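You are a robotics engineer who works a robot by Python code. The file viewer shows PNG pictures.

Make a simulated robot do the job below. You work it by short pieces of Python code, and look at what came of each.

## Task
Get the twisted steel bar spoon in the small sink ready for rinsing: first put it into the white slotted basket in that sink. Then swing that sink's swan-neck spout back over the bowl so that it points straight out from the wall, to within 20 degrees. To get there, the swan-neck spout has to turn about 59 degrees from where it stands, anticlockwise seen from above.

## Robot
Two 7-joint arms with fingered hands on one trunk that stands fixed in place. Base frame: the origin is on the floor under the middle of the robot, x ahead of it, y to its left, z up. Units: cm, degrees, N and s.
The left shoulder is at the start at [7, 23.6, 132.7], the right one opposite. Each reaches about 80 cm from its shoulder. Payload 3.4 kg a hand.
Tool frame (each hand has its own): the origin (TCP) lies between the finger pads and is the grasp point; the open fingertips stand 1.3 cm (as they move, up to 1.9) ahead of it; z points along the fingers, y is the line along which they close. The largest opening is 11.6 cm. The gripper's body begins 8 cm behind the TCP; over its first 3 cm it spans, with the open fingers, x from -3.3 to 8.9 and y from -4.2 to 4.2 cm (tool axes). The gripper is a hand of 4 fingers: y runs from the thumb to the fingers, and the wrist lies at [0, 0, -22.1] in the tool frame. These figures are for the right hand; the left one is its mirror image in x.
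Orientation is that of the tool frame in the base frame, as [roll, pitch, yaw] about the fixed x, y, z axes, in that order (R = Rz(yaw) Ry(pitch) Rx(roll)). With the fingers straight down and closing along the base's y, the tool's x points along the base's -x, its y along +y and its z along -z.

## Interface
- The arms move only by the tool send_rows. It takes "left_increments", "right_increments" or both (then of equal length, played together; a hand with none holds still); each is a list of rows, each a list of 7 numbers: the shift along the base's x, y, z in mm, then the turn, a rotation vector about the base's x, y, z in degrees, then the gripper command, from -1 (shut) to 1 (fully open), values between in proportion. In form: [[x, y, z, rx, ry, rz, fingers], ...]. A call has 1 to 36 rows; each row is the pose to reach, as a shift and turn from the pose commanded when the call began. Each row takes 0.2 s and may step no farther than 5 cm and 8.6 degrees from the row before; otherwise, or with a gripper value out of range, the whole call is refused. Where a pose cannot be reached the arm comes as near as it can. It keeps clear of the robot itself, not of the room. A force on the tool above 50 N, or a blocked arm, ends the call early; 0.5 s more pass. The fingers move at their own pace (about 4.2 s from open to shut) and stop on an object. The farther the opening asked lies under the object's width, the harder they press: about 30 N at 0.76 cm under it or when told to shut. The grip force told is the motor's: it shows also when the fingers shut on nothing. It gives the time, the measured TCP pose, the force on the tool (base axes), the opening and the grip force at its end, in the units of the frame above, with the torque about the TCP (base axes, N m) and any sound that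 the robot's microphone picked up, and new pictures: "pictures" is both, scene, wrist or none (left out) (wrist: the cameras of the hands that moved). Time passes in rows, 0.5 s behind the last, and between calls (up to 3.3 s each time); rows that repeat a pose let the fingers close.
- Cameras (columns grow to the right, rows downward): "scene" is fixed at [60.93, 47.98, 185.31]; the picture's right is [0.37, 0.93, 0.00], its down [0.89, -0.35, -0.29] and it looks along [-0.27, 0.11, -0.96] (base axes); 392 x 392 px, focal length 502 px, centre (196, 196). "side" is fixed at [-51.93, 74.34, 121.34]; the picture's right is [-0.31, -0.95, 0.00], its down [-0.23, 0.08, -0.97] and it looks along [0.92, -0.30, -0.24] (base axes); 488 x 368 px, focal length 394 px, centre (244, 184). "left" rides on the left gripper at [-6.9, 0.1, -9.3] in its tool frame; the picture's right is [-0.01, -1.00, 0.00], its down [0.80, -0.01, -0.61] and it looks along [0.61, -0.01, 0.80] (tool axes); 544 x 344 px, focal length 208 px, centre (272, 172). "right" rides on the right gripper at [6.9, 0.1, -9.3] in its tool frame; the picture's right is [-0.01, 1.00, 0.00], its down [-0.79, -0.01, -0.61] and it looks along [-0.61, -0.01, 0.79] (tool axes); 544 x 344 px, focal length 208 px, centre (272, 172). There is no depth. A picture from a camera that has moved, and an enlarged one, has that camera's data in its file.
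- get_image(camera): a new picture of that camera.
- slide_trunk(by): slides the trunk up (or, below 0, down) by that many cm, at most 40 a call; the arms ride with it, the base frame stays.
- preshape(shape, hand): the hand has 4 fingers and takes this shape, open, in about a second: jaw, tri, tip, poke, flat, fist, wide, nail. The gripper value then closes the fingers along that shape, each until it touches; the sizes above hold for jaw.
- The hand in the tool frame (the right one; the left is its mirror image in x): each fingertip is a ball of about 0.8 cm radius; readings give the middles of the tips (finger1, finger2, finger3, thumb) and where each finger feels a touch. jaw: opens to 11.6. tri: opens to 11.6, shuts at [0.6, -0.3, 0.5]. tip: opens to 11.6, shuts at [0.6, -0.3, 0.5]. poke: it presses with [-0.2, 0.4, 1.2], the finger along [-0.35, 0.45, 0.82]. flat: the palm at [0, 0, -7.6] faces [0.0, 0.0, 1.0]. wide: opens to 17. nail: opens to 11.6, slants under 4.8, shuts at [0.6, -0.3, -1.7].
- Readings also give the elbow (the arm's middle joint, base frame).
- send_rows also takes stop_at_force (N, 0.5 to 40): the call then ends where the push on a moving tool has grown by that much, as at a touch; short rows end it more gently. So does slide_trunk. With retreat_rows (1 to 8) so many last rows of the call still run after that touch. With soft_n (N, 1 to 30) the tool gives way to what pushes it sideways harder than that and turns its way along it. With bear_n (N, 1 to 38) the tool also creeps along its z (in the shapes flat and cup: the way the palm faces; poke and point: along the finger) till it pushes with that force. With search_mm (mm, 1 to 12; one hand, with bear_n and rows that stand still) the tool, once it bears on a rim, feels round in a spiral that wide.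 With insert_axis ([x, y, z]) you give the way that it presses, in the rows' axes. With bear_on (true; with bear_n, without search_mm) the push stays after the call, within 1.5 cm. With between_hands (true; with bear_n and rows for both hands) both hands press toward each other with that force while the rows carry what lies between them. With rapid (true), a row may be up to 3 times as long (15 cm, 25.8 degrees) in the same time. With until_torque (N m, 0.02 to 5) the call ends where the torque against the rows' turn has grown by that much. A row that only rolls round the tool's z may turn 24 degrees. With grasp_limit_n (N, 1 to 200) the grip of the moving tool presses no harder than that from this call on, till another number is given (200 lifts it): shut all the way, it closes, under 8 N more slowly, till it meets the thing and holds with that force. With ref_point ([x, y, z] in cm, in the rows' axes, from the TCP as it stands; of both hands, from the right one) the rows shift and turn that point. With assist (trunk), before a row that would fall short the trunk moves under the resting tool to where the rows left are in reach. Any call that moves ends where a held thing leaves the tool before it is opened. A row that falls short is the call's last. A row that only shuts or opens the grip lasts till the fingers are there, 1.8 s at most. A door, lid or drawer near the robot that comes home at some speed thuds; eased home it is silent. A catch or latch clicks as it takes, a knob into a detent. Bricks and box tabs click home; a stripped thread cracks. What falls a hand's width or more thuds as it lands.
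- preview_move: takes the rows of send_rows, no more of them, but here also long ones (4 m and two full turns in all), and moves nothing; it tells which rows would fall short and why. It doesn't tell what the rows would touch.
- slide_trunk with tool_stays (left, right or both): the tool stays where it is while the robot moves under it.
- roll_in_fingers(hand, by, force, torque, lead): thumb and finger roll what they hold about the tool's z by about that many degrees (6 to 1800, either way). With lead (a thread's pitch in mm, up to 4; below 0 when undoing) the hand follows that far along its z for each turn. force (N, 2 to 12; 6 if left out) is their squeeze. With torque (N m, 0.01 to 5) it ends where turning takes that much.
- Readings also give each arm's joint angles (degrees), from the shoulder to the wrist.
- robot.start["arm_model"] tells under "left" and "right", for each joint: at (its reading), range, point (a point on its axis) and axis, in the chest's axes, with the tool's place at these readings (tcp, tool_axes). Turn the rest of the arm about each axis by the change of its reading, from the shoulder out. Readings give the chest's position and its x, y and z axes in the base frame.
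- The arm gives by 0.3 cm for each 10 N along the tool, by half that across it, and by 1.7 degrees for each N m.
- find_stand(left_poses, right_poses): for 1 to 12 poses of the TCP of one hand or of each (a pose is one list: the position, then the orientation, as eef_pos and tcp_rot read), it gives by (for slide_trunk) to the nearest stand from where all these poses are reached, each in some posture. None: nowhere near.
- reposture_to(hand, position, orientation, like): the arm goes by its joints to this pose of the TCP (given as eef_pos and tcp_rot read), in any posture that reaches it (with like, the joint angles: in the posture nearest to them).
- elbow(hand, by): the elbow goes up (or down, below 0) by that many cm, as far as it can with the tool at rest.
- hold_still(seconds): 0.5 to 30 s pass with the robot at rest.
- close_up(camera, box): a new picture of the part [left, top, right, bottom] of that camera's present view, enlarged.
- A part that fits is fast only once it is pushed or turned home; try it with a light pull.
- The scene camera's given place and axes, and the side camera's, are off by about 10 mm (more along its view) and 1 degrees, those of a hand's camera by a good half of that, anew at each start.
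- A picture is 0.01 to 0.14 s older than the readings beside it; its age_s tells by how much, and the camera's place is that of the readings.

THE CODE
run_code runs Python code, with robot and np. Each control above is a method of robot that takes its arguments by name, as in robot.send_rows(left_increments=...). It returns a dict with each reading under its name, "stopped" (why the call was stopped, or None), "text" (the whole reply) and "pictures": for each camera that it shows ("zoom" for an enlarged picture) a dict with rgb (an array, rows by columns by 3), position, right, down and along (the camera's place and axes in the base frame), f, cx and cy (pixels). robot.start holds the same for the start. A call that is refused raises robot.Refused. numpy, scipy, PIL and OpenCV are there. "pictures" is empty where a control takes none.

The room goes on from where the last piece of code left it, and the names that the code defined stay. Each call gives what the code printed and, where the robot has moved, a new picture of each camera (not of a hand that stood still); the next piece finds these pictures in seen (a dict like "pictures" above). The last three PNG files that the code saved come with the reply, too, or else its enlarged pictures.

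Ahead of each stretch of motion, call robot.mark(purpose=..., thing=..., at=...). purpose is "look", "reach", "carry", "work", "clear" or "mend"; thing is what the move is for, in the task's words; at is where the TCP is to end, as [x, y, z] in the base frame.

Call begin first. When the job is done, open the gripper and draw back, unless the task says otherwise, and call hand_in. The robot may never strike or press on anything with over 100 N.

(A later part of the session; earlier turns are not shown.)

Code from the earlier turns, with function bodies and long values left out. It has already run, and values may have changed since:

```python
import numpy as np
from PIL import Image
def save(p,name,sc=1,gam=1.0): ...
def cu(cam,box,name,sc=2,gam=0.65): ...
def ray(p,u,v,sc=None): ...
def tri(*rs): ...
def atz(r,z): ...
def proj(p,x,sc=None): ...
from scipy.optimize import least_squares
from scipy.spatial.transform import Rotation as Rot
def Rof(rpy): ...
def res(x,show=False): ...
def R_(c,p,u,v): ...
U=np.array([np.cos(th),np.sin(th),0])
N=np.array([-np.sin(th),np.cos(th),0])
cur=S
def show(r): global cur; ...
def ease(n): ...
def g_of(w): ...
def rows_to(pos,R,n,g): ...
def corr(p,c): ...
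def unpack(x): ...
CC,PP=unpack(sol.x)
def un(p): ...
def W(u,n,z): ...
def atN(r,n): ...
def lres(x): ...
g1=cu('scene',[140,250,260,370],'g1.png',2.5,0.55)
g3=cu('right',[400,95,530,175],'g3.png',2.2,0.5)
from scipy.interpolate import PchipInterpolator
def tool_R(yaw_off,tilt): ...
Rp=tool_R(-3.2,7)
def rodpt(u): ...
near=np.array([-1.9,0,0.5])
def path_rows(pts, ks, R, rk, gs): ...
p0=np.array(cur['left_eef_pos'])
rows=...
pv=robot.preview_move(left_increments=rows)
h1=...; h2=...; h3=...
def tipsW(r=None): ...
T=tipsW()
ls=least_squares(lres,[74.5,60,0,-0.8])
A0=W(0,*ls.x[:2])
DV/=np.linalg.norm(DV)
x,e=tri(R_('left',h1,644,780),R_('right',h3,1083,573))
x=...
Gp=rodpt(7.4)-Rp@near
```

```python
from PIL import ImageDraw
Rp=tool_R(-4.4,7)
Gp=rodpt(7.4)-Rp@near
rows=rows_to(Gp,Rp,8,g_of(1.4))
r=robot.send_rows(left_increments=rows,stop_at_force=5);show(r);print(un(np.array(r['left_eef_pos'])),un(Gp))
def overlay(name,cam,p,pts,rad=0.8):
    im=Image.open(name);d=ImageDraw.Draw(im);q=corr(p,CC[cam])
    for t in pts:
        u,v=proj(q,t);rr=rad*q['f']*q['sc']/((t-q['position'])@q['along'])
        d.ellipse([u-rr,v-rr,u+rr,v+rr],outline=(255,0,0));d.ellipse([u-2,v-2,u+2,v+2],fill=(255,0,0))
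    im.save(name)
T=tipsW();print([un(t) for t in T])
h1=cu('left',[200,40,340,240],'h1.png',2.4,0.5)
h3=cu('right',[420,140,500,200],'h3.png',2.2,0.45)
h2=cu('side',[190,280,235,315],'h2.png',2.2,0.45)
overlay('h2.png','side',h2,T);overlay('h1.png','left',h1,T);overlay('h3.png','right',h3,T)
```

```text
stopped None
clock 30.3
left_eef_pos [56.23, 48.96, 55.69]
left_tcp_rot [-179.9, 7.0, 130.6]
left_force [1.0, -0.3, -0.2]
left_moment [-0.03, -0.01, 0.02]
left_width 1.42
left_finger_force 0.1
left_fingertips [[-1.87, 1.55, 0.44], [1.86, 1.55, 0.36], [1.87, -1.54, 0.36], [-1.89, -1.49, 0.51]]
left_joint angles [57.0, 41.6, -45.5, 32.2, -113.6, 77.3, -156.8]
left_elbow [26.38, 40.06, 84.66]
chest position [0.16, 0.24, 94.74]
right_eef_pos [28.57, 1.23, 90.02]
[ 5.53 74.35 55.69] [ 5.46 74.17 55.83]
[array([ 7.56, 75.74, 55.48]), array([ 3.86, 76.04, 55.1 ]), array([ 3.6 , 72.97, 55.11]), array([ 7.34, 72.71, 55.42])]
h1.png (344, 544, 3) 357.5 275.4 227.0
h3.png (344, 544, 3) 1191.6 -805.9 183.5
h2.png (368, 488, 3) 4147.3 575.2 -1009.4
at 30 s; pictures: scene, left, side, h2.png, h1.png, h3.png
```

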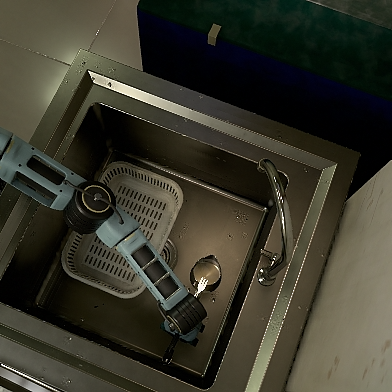

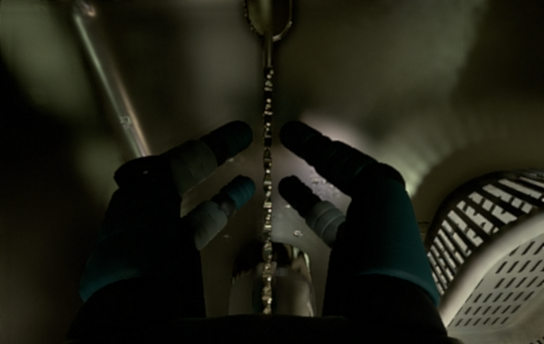

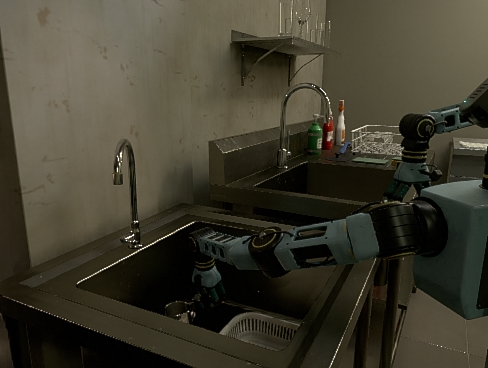

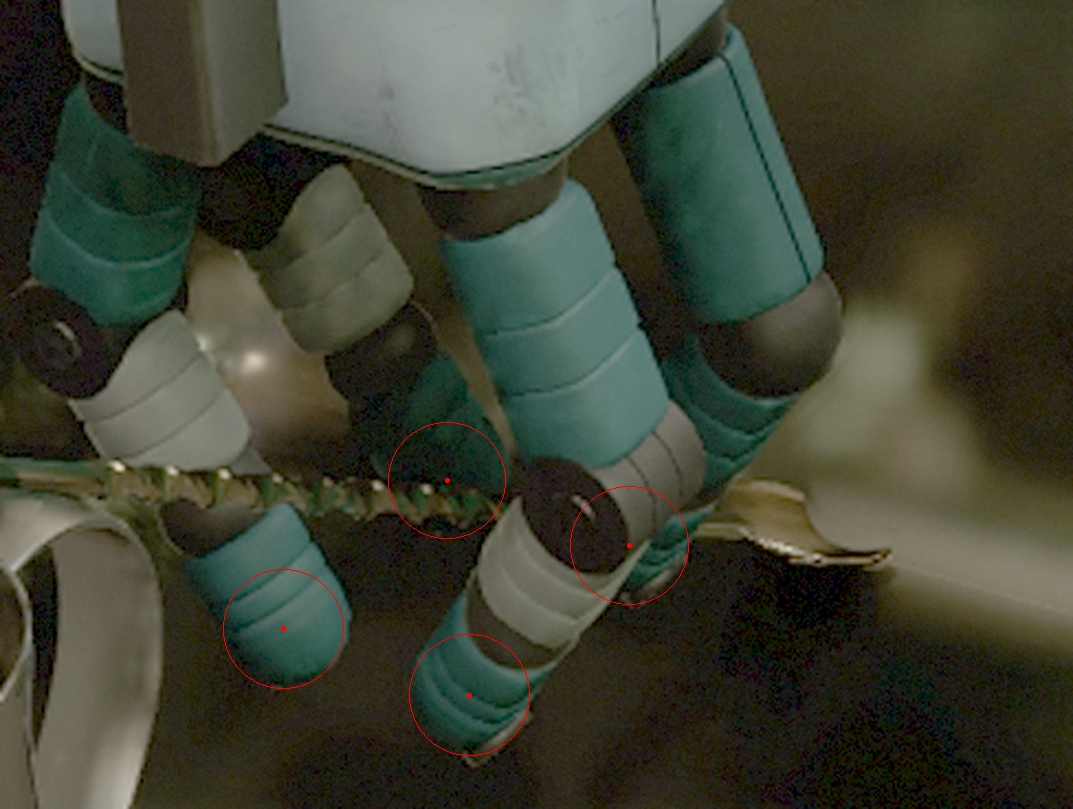

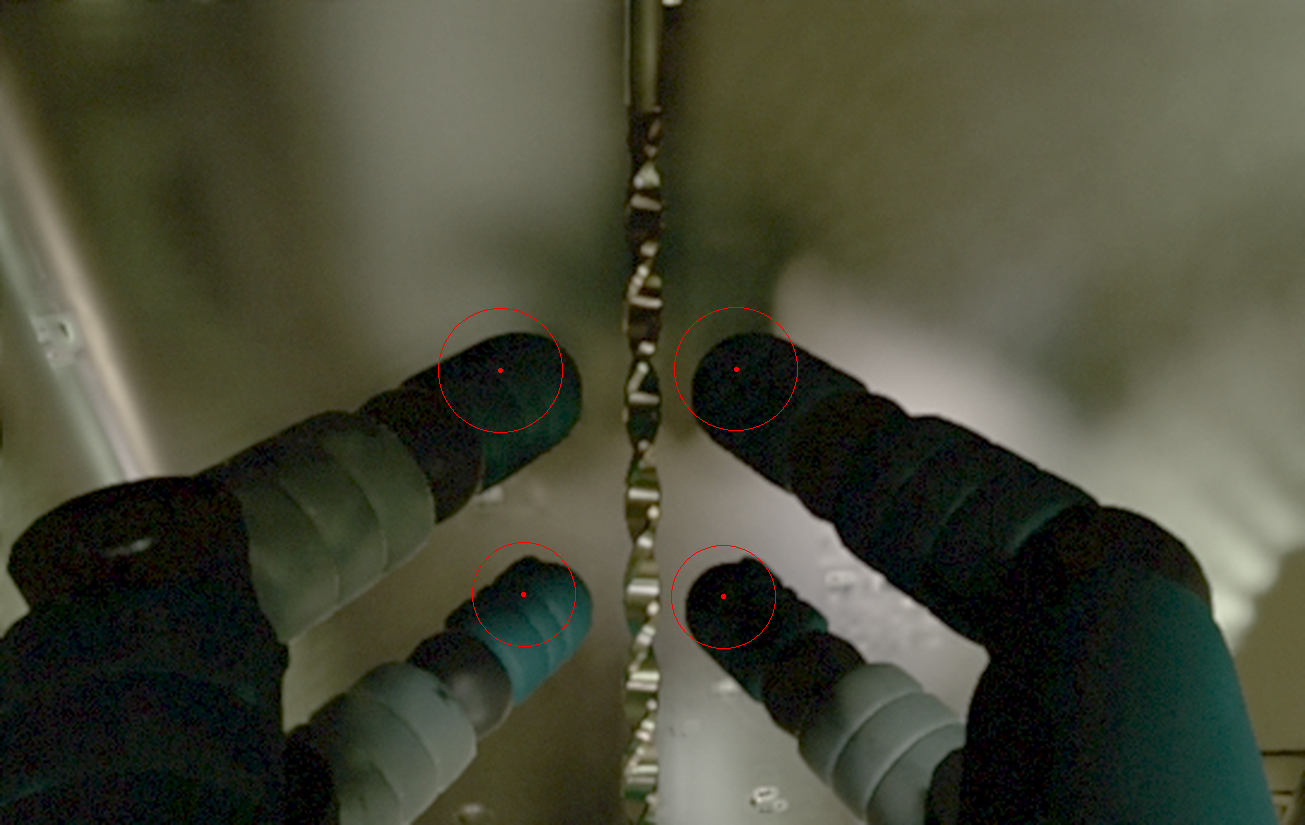

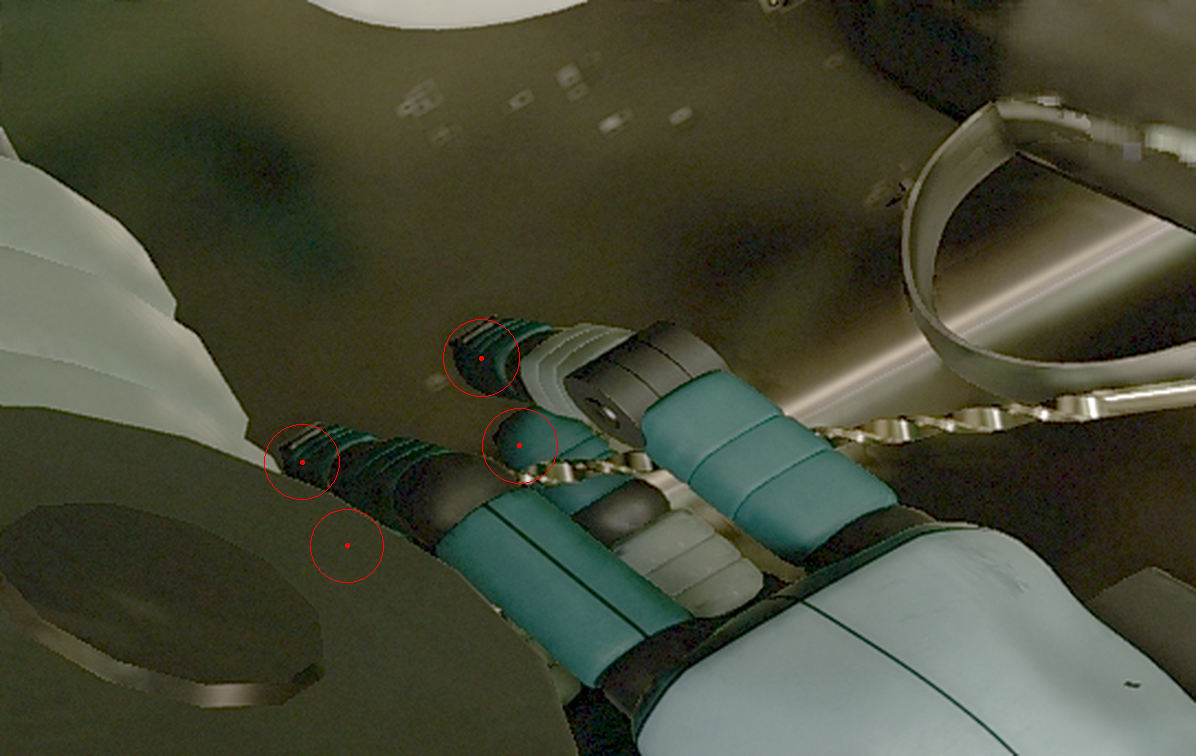

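```python
gh=float(g_of(0.3))
r=robot.send_rows(left_increments=[[0,0,0,0,0,0,gh]]*4,grasp_limit_n=4);show(r);print([l for l in r['text'].split('\n') if not l.startswith(('right','chest'))])
def look3():
    global h1,h2,h3
    h1=cu('left',[200,40,340,240],'h1.png',2,0.5)
    h3=cu('right',[420,130,540,205],'h3.png',2,0.45)
    h2=cu('side',[175,270,245,320],'h2.png',2,0.45)
look3()
```

```text
stopped None
clock 31.7
left_eef_pos [56.04, 48.95, 55.69]
left_tcp_rot [-179.9, 7.0, 130.7]
left_force [-0.4, -0.8, 0.7]
left_moment [-0.03, -0.01, 0.02]
left_width 0.4
left_finger_force 3.6
left_fingertips [[-1.87, 0.87, 0.38], [1.88, 0.71, 0.33], [1.85, -0.67, 0.29], [-1.84, -0.79, 0.42]]
left_joint angles [56.8, 41.8, -45.5, 32.8, -113.6, 77.3, -156.5]
left_elbow [26.2, 40.46, 84.38]
chest position [0.14, 0.24, 94.74]
right_eef_pos [28.56, 1.23, 90.03]
left_touch [[-1.87, 0.32, 0.45], None, None, [-1.83, -0.25, 0.47]]
['clock: 31.7', 'left_eef_pos: [56.04, 48.95, 55.69]', 'left_tcp_rot: [-179.9, 7.0, 130.7]', 'left_force: [-0.4, -0.8, 0.7]', 'left_mean force: [0.1, -0.05, 0.22]', 'left_moment: [-0.03, -0.01, 0.02]', 'left_width: 0.4', 'left_finger_force: 3.6', 'left_shape: tri', 'left_fingertips: [[-1.87, 0.87, 0.38], [1.88, 0.71, 0.33], [1.85, -0.67, 0.29], [-1.84, -0.79, 0.42]]', 'left_touch: [[-1.87, 0.32, 0.45], -, -, [-1.83, -0.25, 0.47]]', 'left_joint angles: [56.8, 41.8, -45.5, 32.8, -113.6, 77.3, -156.5]', 'left_elbow: [26.2, 40.46, 84.38]', "left joints allow a turn about the tool's z of: [10.0, -330.0]", 'trunk travel left (down, up): [-45.3, 48.7]']
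h1.png (344, 544, 3) 357.5 275.4 227.0
h3.png (344, 544, 3) 942.2 -670.9 192.4
h2.png (368, 488, 3) 2749.9 481.0 -589.8
at 32 s; pictures: scene, left, side, h1.png, h3.png, h2.png
```

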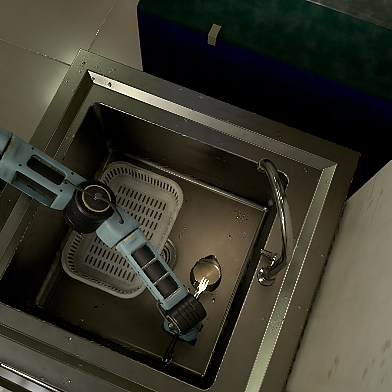

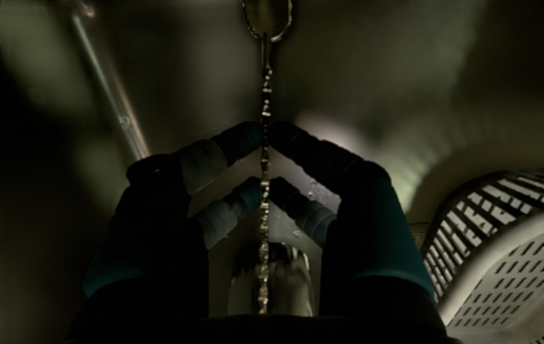

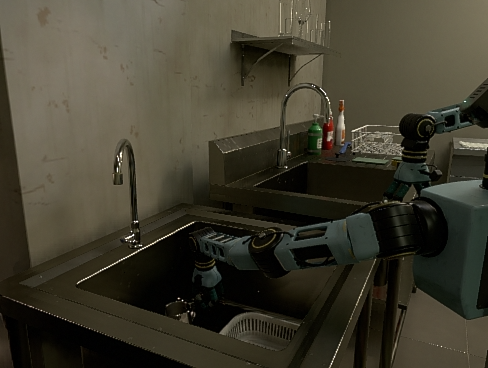

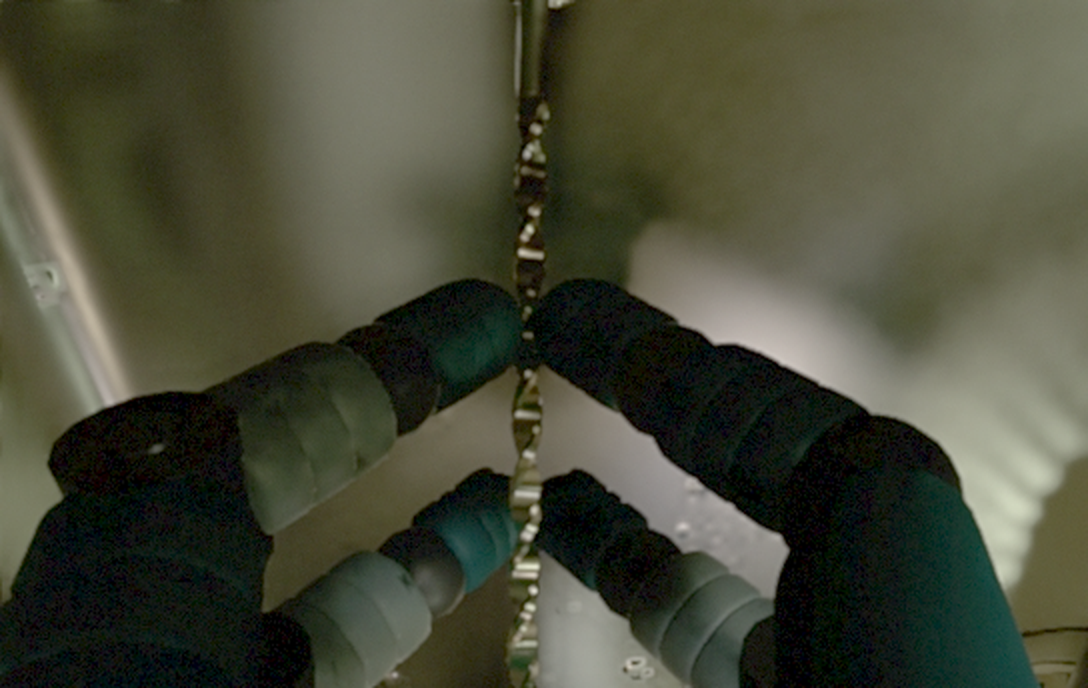

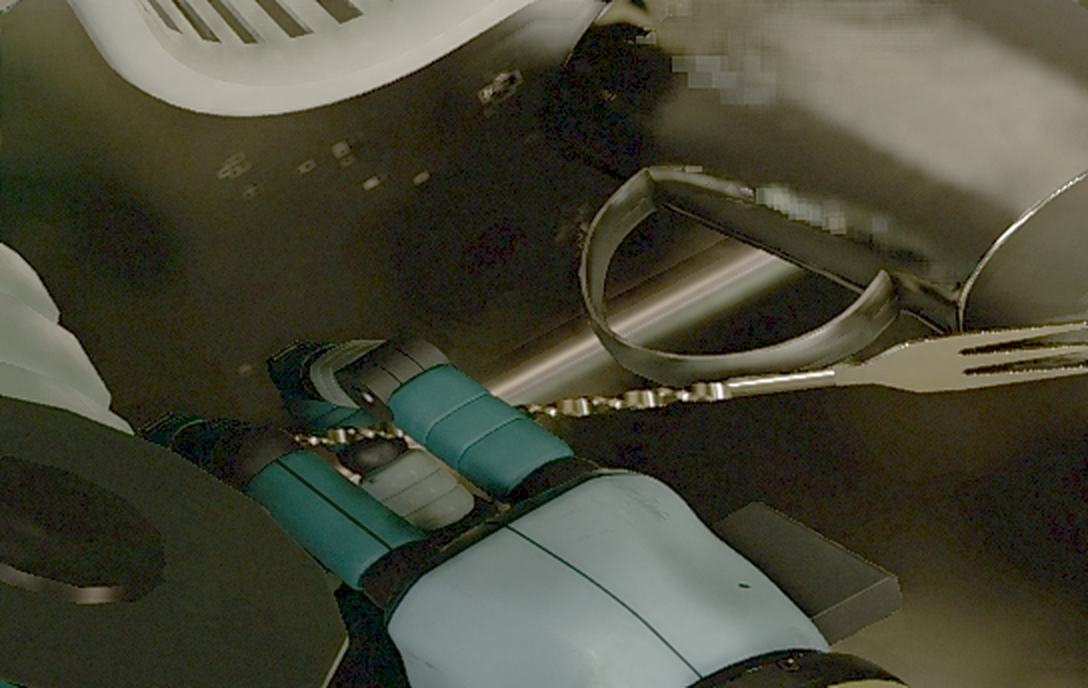

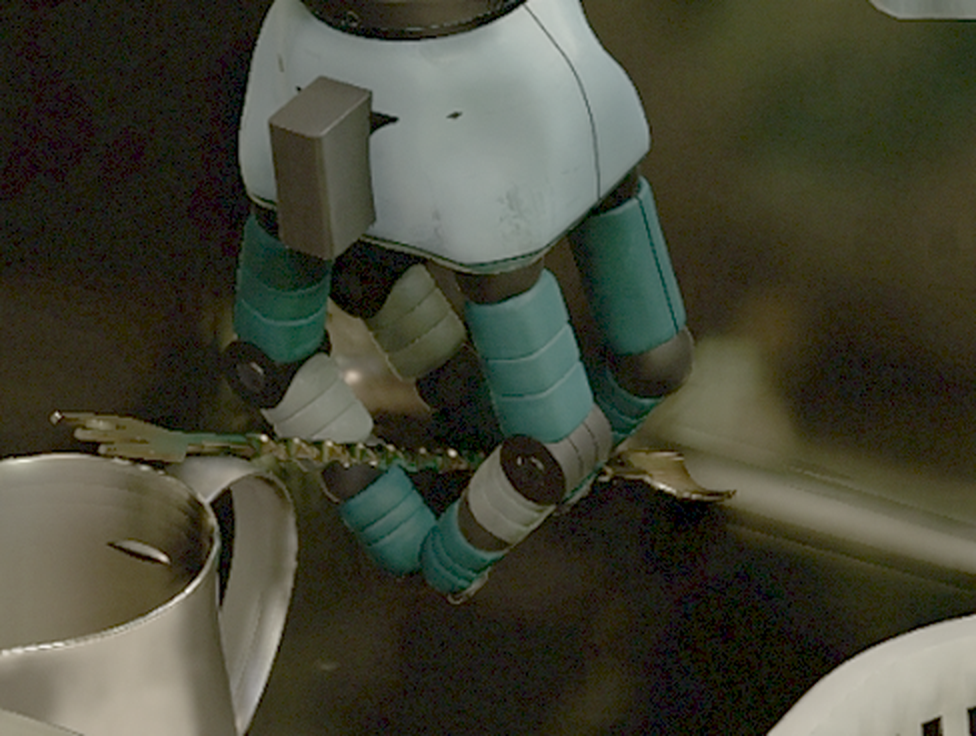

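```python
p0=np.array(cur['left_eef_pos']);Rc=Rof(cur['left_tcp_rot'])
kc=np.mean([PP[k] for k in('kA','kB','kC','kD')],0)
robot.mark(purpose='carry',thing='twisted steel bar spoon',at=[float(kc[0].round(1)),float(kc[1].round(1)),53.5])
rows=path_rows([p0+W(-0.7,0.05,1.2),p0+W(-1.6,0.12,5.5),p0+W(-2.0,0.15,10.5)],[3,8,14],Rc,(0,14),lambda k:gh)
r=robot.send_rows(left_increments=rows);show(r);print([l for l in r['text'].split('\n') if not l.startswith(('left','right','chest'))])
h1=cu('left',[130,0,400,300],'h1.png',2,0.5)
h3=cu('right',[420,130,544,230],'h3.png',2,0.45)
h2=cu('side',[155,250,245,320],'h2.png',2,0.45)
```

```text
stopped stopped in row 7 (left hand): the held thing left the tool; the commanded pose is now the measured one
clock 33.5
left_eef_pos [55.12, 49.88, 60.13]
left_tcp_rot [-180.0, 7.0, 130.7]
left_force [0.9, 0.4, 0.9]
left_moment [0.01, 0.04, 0.0]
left_width 0.43
left_finger_force 0.1
left_fingertips [[-1.83, 0.91, 0.54], [1.87, 0.96, 0.55], [1.92, -0.99, 0.52], [-1.92, -1.01, 0.38]]
left_joint angles [55.6, 49.2, -44.5, 45.0, -111.6, 83.1, -152.0]
left_elbow [24.15, 42.89, 85.19]
chest position [0.13, 0.26, 94.74]
right_eef_pos [28.56, 1.24, 90.03]
['clock: 33.5', 'trunk travel left (down, up): [-45.3, 48.7]', 'stopped in row 7 (left hand): the held thing left the tool; the commanded pose is now the measured one']
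h1.png (344, 544, 3) 238.3 280.0 197.2
h3.png (344, 544, 3) 715.0 -391.7 144.5
h2.png (368, 488, 3) 2073.7 475.3 -347.0
at 34 s; pictures: scene, left, side, h1.png, h3.png, h2.png
```

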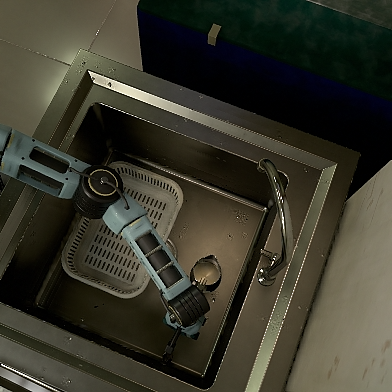

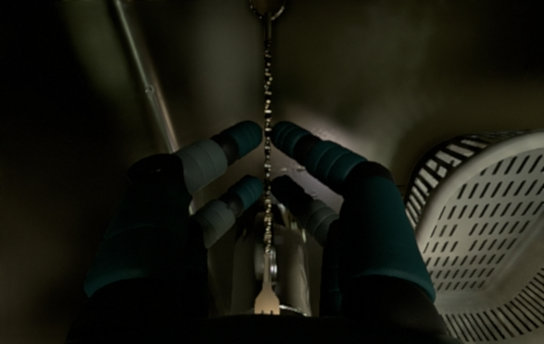

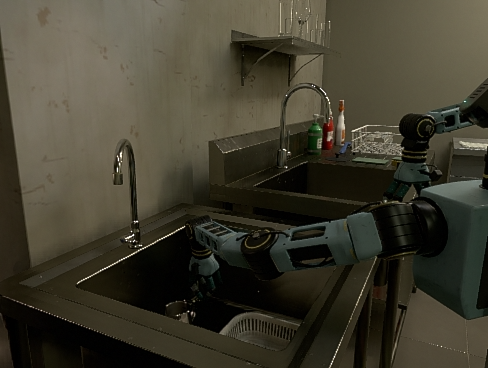

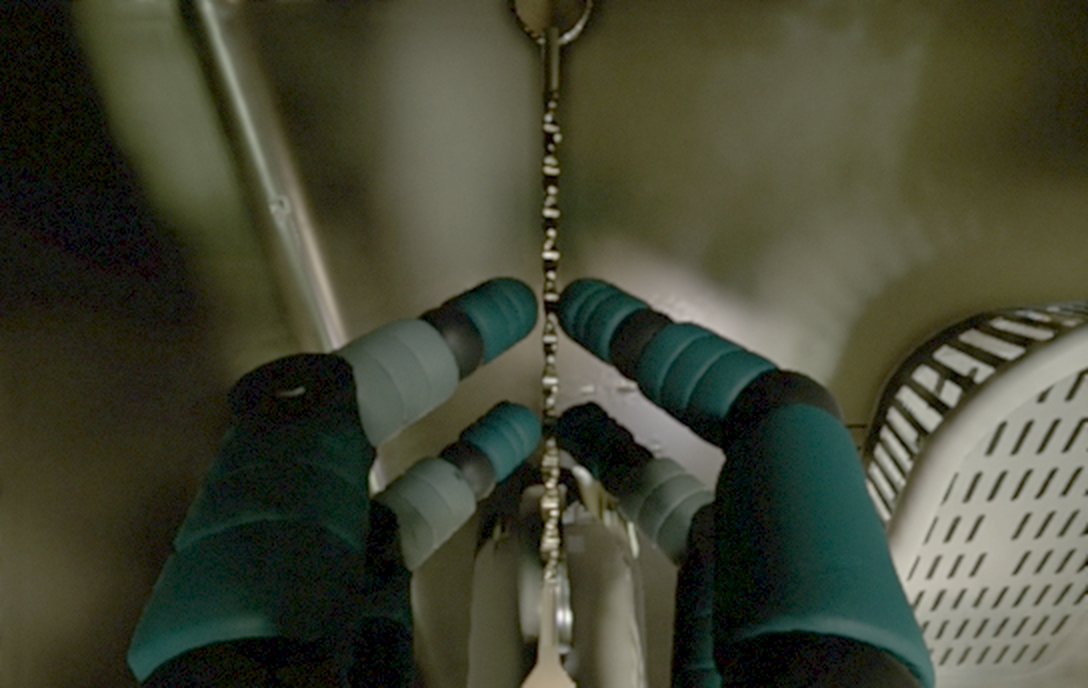

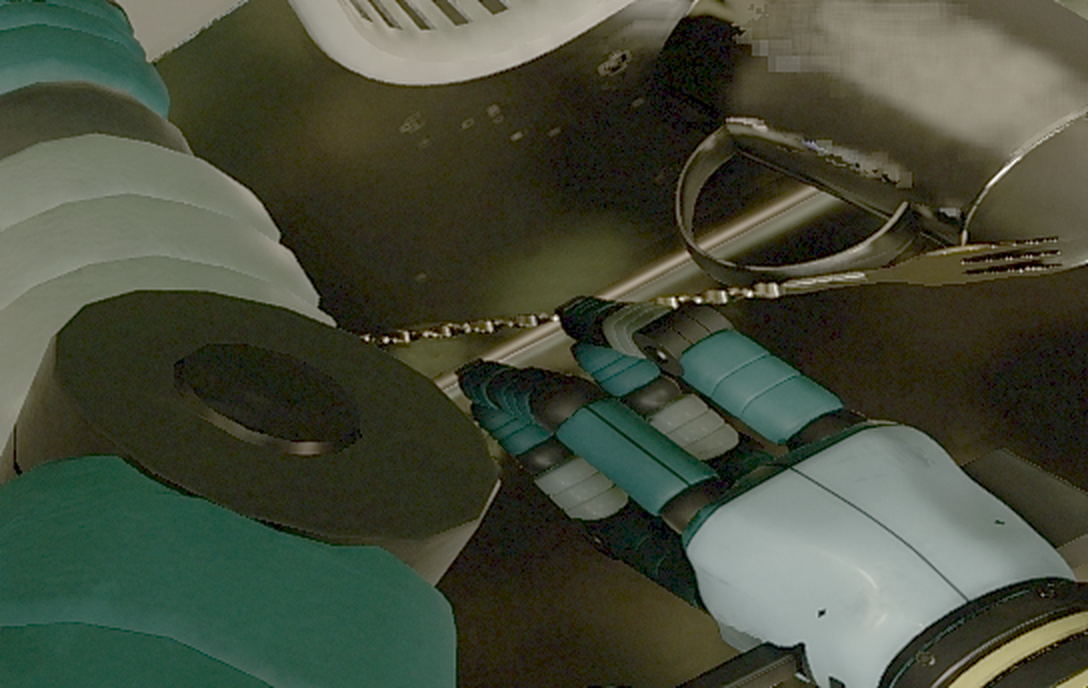

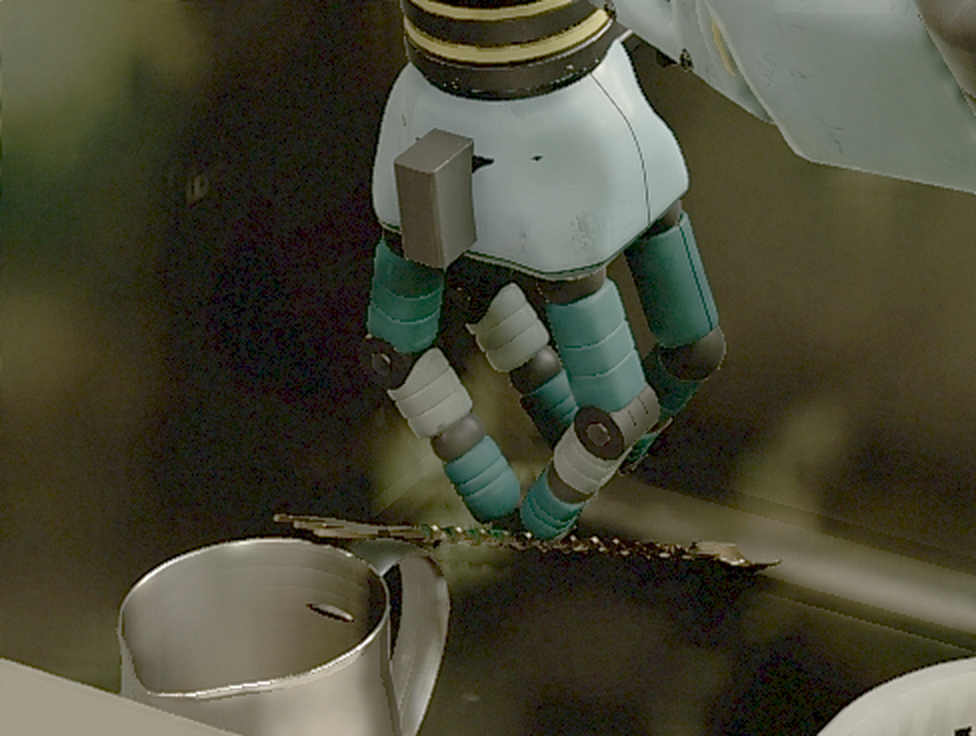

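```python
x,e=tri(R_('left',h1,553,30),R_('side',h2,712,553));print('bneck',un(x),e)
x,e=tri(R_('left',h1,548,648),R_('right',h3,868,277));print('fneck',un(x),e)
print([un(t) for t in tipsW()])
h1=cu('left',[220,0,320,130],'h1.png',2,0.5)
h3=cu('right',[460,140,544,190],'h3.png',2,0.45)
h2=cu('side',[175,290,235,320],'h2.png',2,0.45)
print(h1['age_s'],h2['age_s'],h3['age_s'])
```

```text
bneck [11.98 73.53 53.13] [0.09, 0.09]
fneck [-4.22 74.82 61.89] [0.12, 0.12]
[array([ 6.04, 74.98, 59.82]), array([ 2.39, 75.33, 59.36]), array([ 2.18, 73.39, 59.38]), array([ 5.96, 73.06, 59.99])]
h1.png (344, 544, 3) 550.0 277.3 455.1
h3.png (344, 544, 3) 1346.0 -1217.5 217.3
h2.png (368, 488, 3) 3208.2 561.2 -800.1
0.028 0.017 0.015
at 34 s; pictures: h1.png, h3.png, h2.png
```

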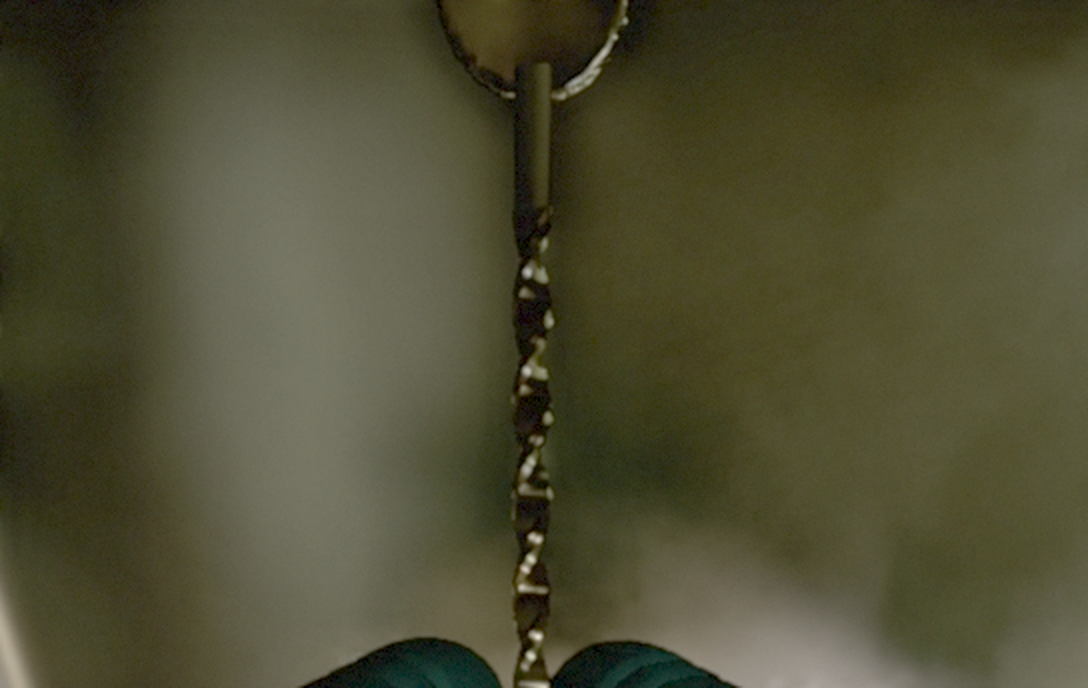

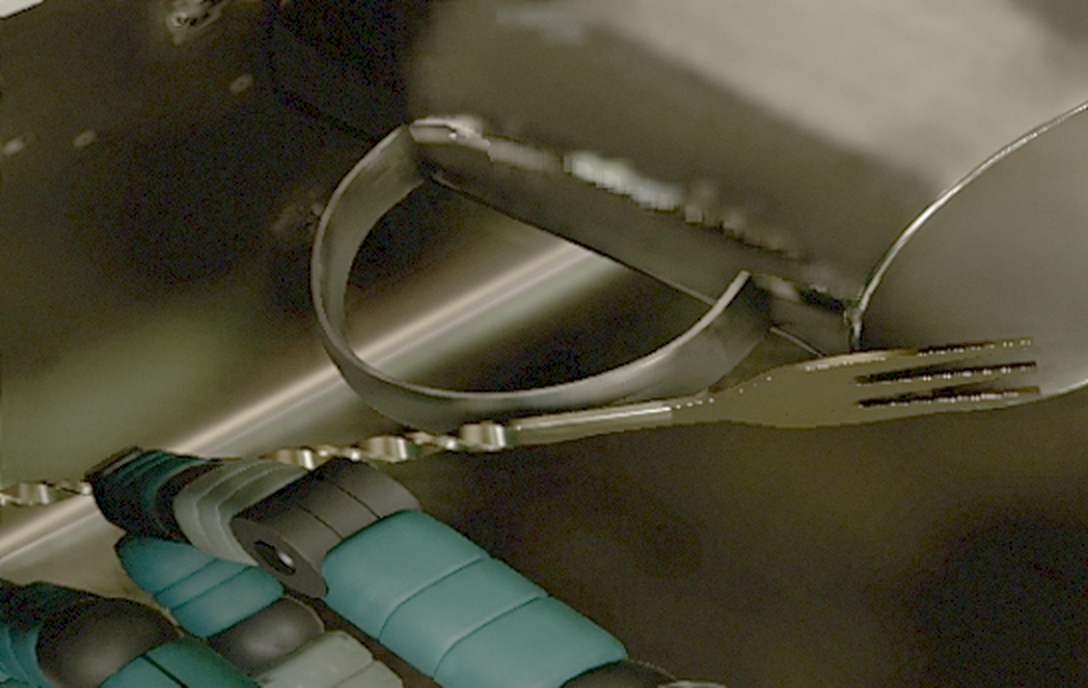

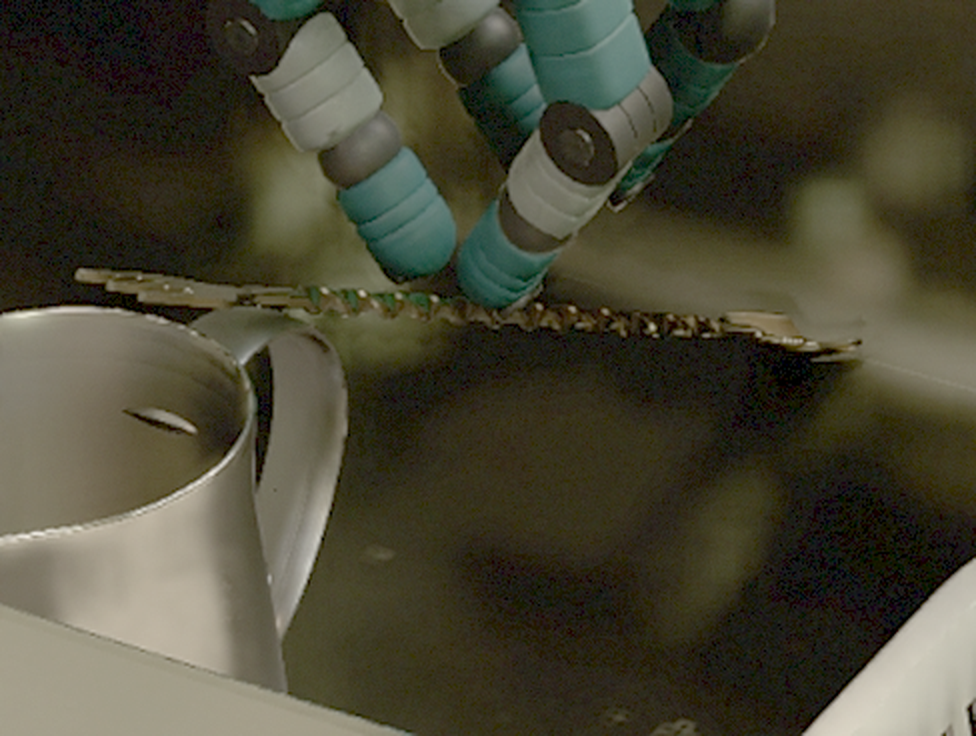

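```python
L=[R_('right',h3,30,494),R_('right',h3,385,448),R_('right',h3,670,412),
R_('side',h2,270,297),R_('side',h2,450,311),R_('side',h2,600,322),R_('side',h2,730,330),R_('left',h1,533,70),R_('left',h1,532,400),R_('left',h1,531,680),R_('left',seen['left'],267,285)]
ls=least_squares(lres,[74.5,60,0,-0.8]);print(ls.x,np.round(ls.fun,2),np.degrees(np.arctan(ls.x[2:])))
A0=W(0,*ls.x[:2]);DV=W(1,*ls.x[2:]);DV/=np.linalg.norm(DV)
far=np.array([1.9,0,0.5])
nrm=np.array([0,0,1.])-DV*DV[2];nrm/=np.linalg.norm(nrm)
Rq=tool_R(-4.5,25)
Fb=rodpt(8.55)-1.25*nrm
Gq=Fb-Rq@far
print('far',un(Fb),'near',un(Gq+Rq@near),'cam corner',un(Gq+Rq@np.array([-8.9,2,-8])),'wrist',un(Gq+Rq@np.array([0,0,-22.1])))
rows=rows_to(Gq,Rq,12,g_of(1.8))
pv=robot.preview_move(left_increments=rows);print(pv['text'])
if 'every row is in reach' in pv['text'] and abs(Fb@N-73.9)<0.3:
    robot.mark(purpose='mend',thing='twisted steel bar spoon',at=list(map(float,Gq.round(1))))
    r=robot.send_rows(left_increments=rows,stop_at_force=5);show(r)
    T=tipsW();print([un(t) for t in T],[round(float((t-A0)@nrm),2) for t in T])
    h1=cu('left',[130,0,400,300],'h1.png',2,0.5)
    h3=cu('right',[400,120,544,215],'h3.png',2,0.45)
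    h2=cu('side',[165,260,245,320],'h2.png',2,0.45)
```

```text
[74.46430754 59.64037375 -0.07825037 -0.55138766] [ 0.05  0.03  0.03 -0.03 -0.04 -0.03  0.01  0.   -0.01 -0.01 -0.03] [ -4.47429876 -28.87179997]
far [ 7.95 73.84 53.83] near [11.38 73.57 55.44] cam corner [14.28 75.35 66.1 ] wrist [ 0.14 74.46 75.12]
every row is in reach
left fingertips at the last pose, as now bent (base frame): [[60.6, 44.9, 55.4], [58.4, 47.6, 53.8], [56.9, 46.3, 53.8], [59.1, 43.7, 55.5]]
stopped None
clock 37.5
left_eef_pos [58.52, 45.86, 55.0]
left_tcp_rot [180.0, 25.3, 130.6]
left_force [0.3, 0.8, 0.7]
left_moment [0.04, 0.01, 0.01]
left_width 1.79
left_finger_force 0.1
left_fingertips [[-1.87, 1.72, 0.5], [1.8, 1.71, 0.47], [1.92, -1.75, 0.56], [-1.91, -1.7, 0.39]]
left_joint angles [52.8, 40.8, -37.2, 28.9, -100.3, 70.6, -167.3]
left_elbow [25.85, 40.38, 83.35]
chest position [0.15, 0.24, 94.74]
right_eef_pos [28.57, 1.24, 90.02]
[array([11.38, 75.32, 55.35]), array([ 8.06, 75.58, 53.81]), array([ 7.7 , 72.14, 53.67]), array([11.09, 71.91, 55.46])] [1.67, -1.28, -1.44, 1.76]
h1.png (344, 544, 3) 238.3 280.0 197.2
h3.png (344, 544, 3) 752.6 -440.9 188.3
h2.png (368, 488, 3) 2406.1 481.9 -462.6
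at 38 s; pictures: scene, left, side, h1.png, h3.png, h2.png
```

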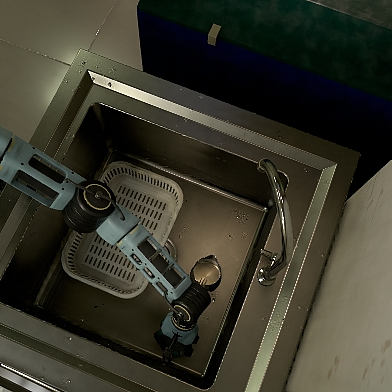

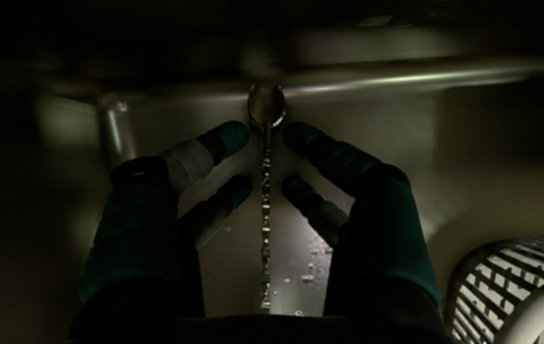

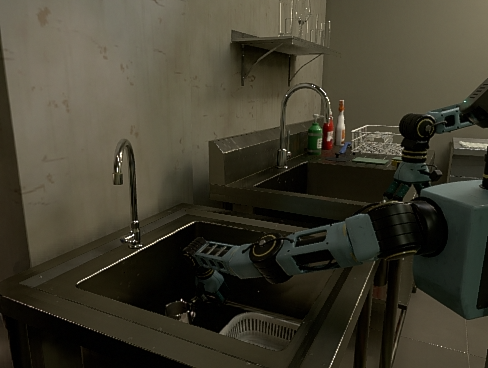

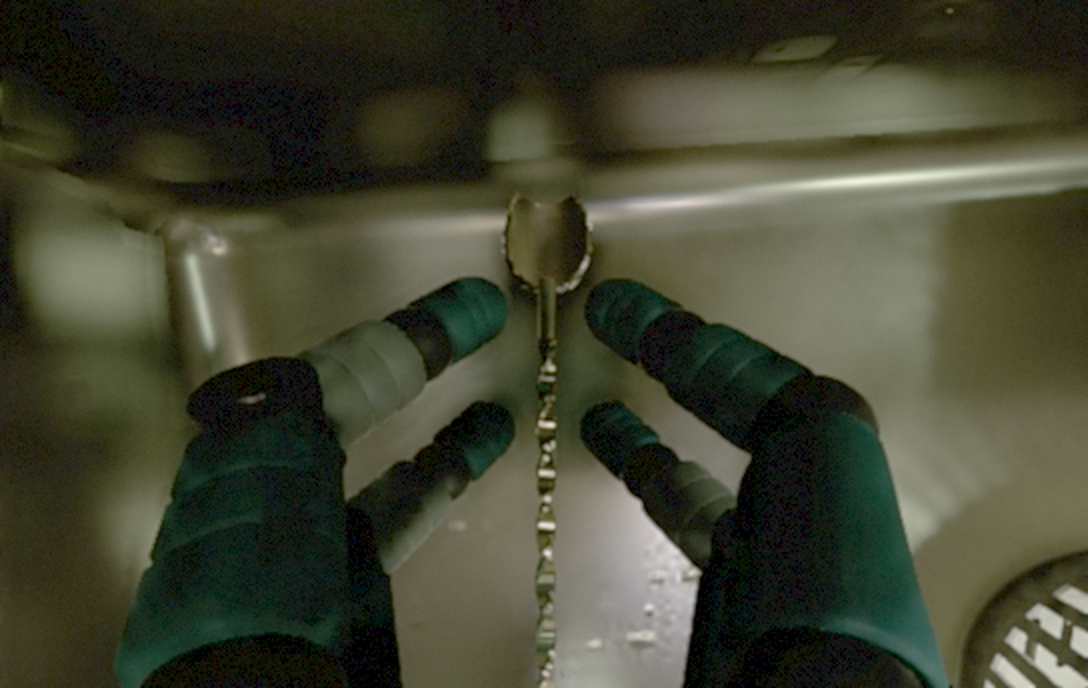

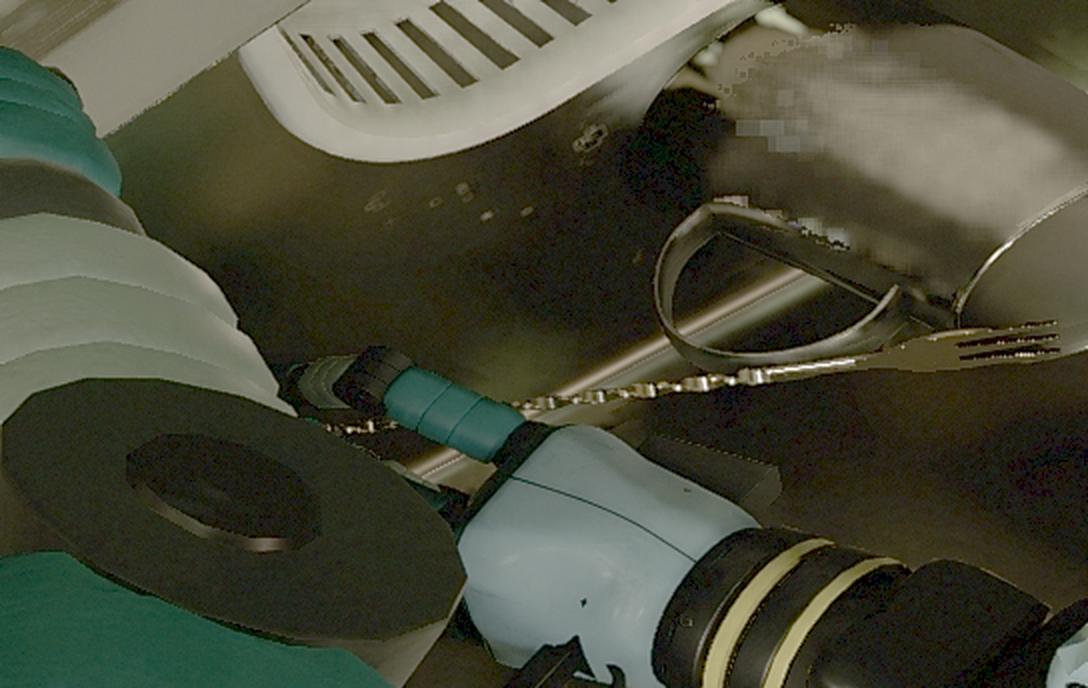

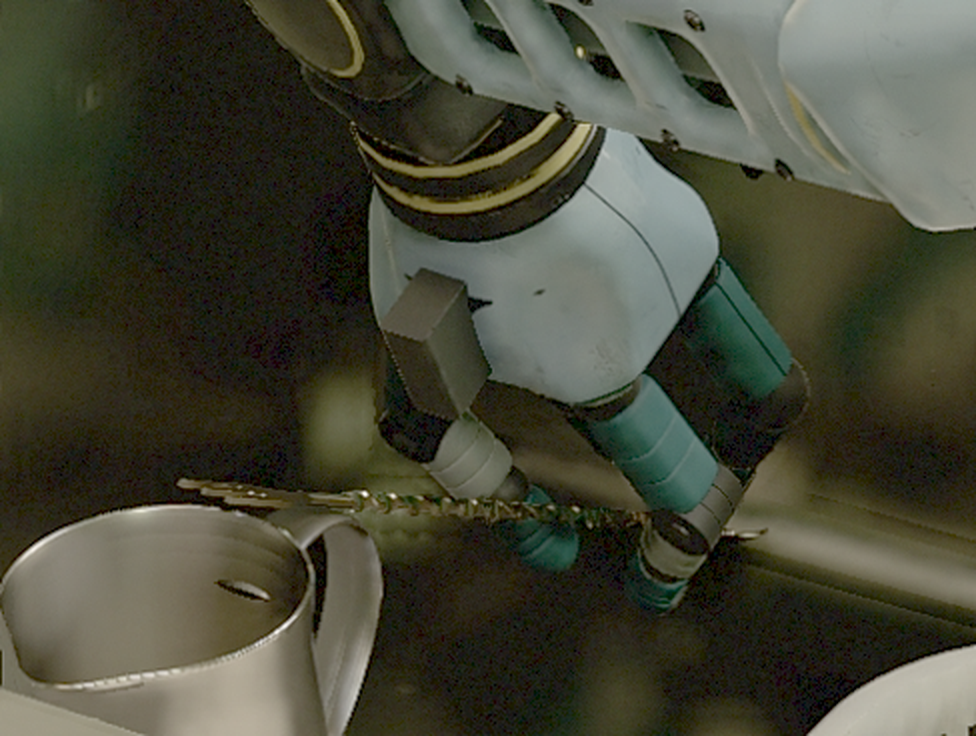

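```python
r=robot.send_rows(left_increments=[[0,0,0,0,0,0,-1]]*2,grasp_limit_n=12);show(r)
p0=np.array(cur['left_eef_pos']);Rc=Rof(cur['left_tcp_rot'])
F0=p0+Rc@far;print(un(F0))
def rel(u,z):
    du=u-F0@U;return p0+W(du,-0.078*du,z-F0[2])
rows=path_rows([rel(7.95,54.3),rel(7.55,55.9)],[3,9],Rc,(0,9),lambda k:-1)
r=robot.send_rows(left_increments=rows);show(r)
T=tipsW();print([un(t) for t in T])
def look3():
    global h1,h2,h3
    h1=cu('left',[130,0,400,344],'h1.png',2,0.5)
    h3=cu('right',[400,120,544,215],'h3.png',2,0.45)
    h2=cu('side',[165,260,245,320],'h2.png',2,0.45)
look3()
```

```text
stopped None
clock 39.1
left_eef_pos [58.51, 45.88, 55.0]
left_tcp_rot [180.0, 25.3, 130.6]
left_force [0.6, -0.3, -0.2]
left_moment [-0.04, 0.0, -0.01]
left_width 0.01
left_finger_force 2.7
left_fingertips [[-1.84, 0.6, 0.46], [1.96, 0.59, 0.47], [1.96, -0.53, 0.45], [-1.97, -0.69, 0.49]]
left_joint angles [52.8, 40.8, -37.2, 28.9, -100.3, 70.6, -167.3]
left_elbow [25.85, 40.38, 83.35]
chest position [0.15, 0.25, 94.74]
right_eef_pos [28.57, 1.24, 90.02]
[ 7.82 73.89 53.74]
stopped None
clock 41.6
left_eef_pos [58.48, 46.01, 57.16]
left_tcp_rot [180.0, 25.3, 130.6]
left_force [-0.1, 0.1, 0.0]
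left_moment [0.0, -0.02, 0.01]
left_width 0.01
left_finger_force 9.7
left_fingertips [[-1.84, 0.48, 0.42], [1.9, 0.5, 0.23], [1.86, -0.49, 0.32], [-1.91, -0.64, 0.43]]
left_joint angles [50.7, 44.9, -36.9, 37.5, -99.6, 72.8, -162.5]
left_elbow [24.51, 41.63, 83.28]
chest position [0.15, 0.25, 94.74]
right_eef_pos [28.57, 1.24, 90.02]
[array([11.08, 74.17, 57.57]), array([ 7.63, 74.47, 56.14]), array([ 7.63, 73.48, 56.08]), array([11.06, 73.04, 57.59])]
h1.png (344, 544, 3) 207.8 272.0 172.0
h3.png (344, 544, 3) 752.6 -440.9 188.3
h2.png (368, 488, 3) 2406.1 481.9 -462.6
at 42 s; pictures: scene, left, side, h1.png, h3.png, h2.png
```

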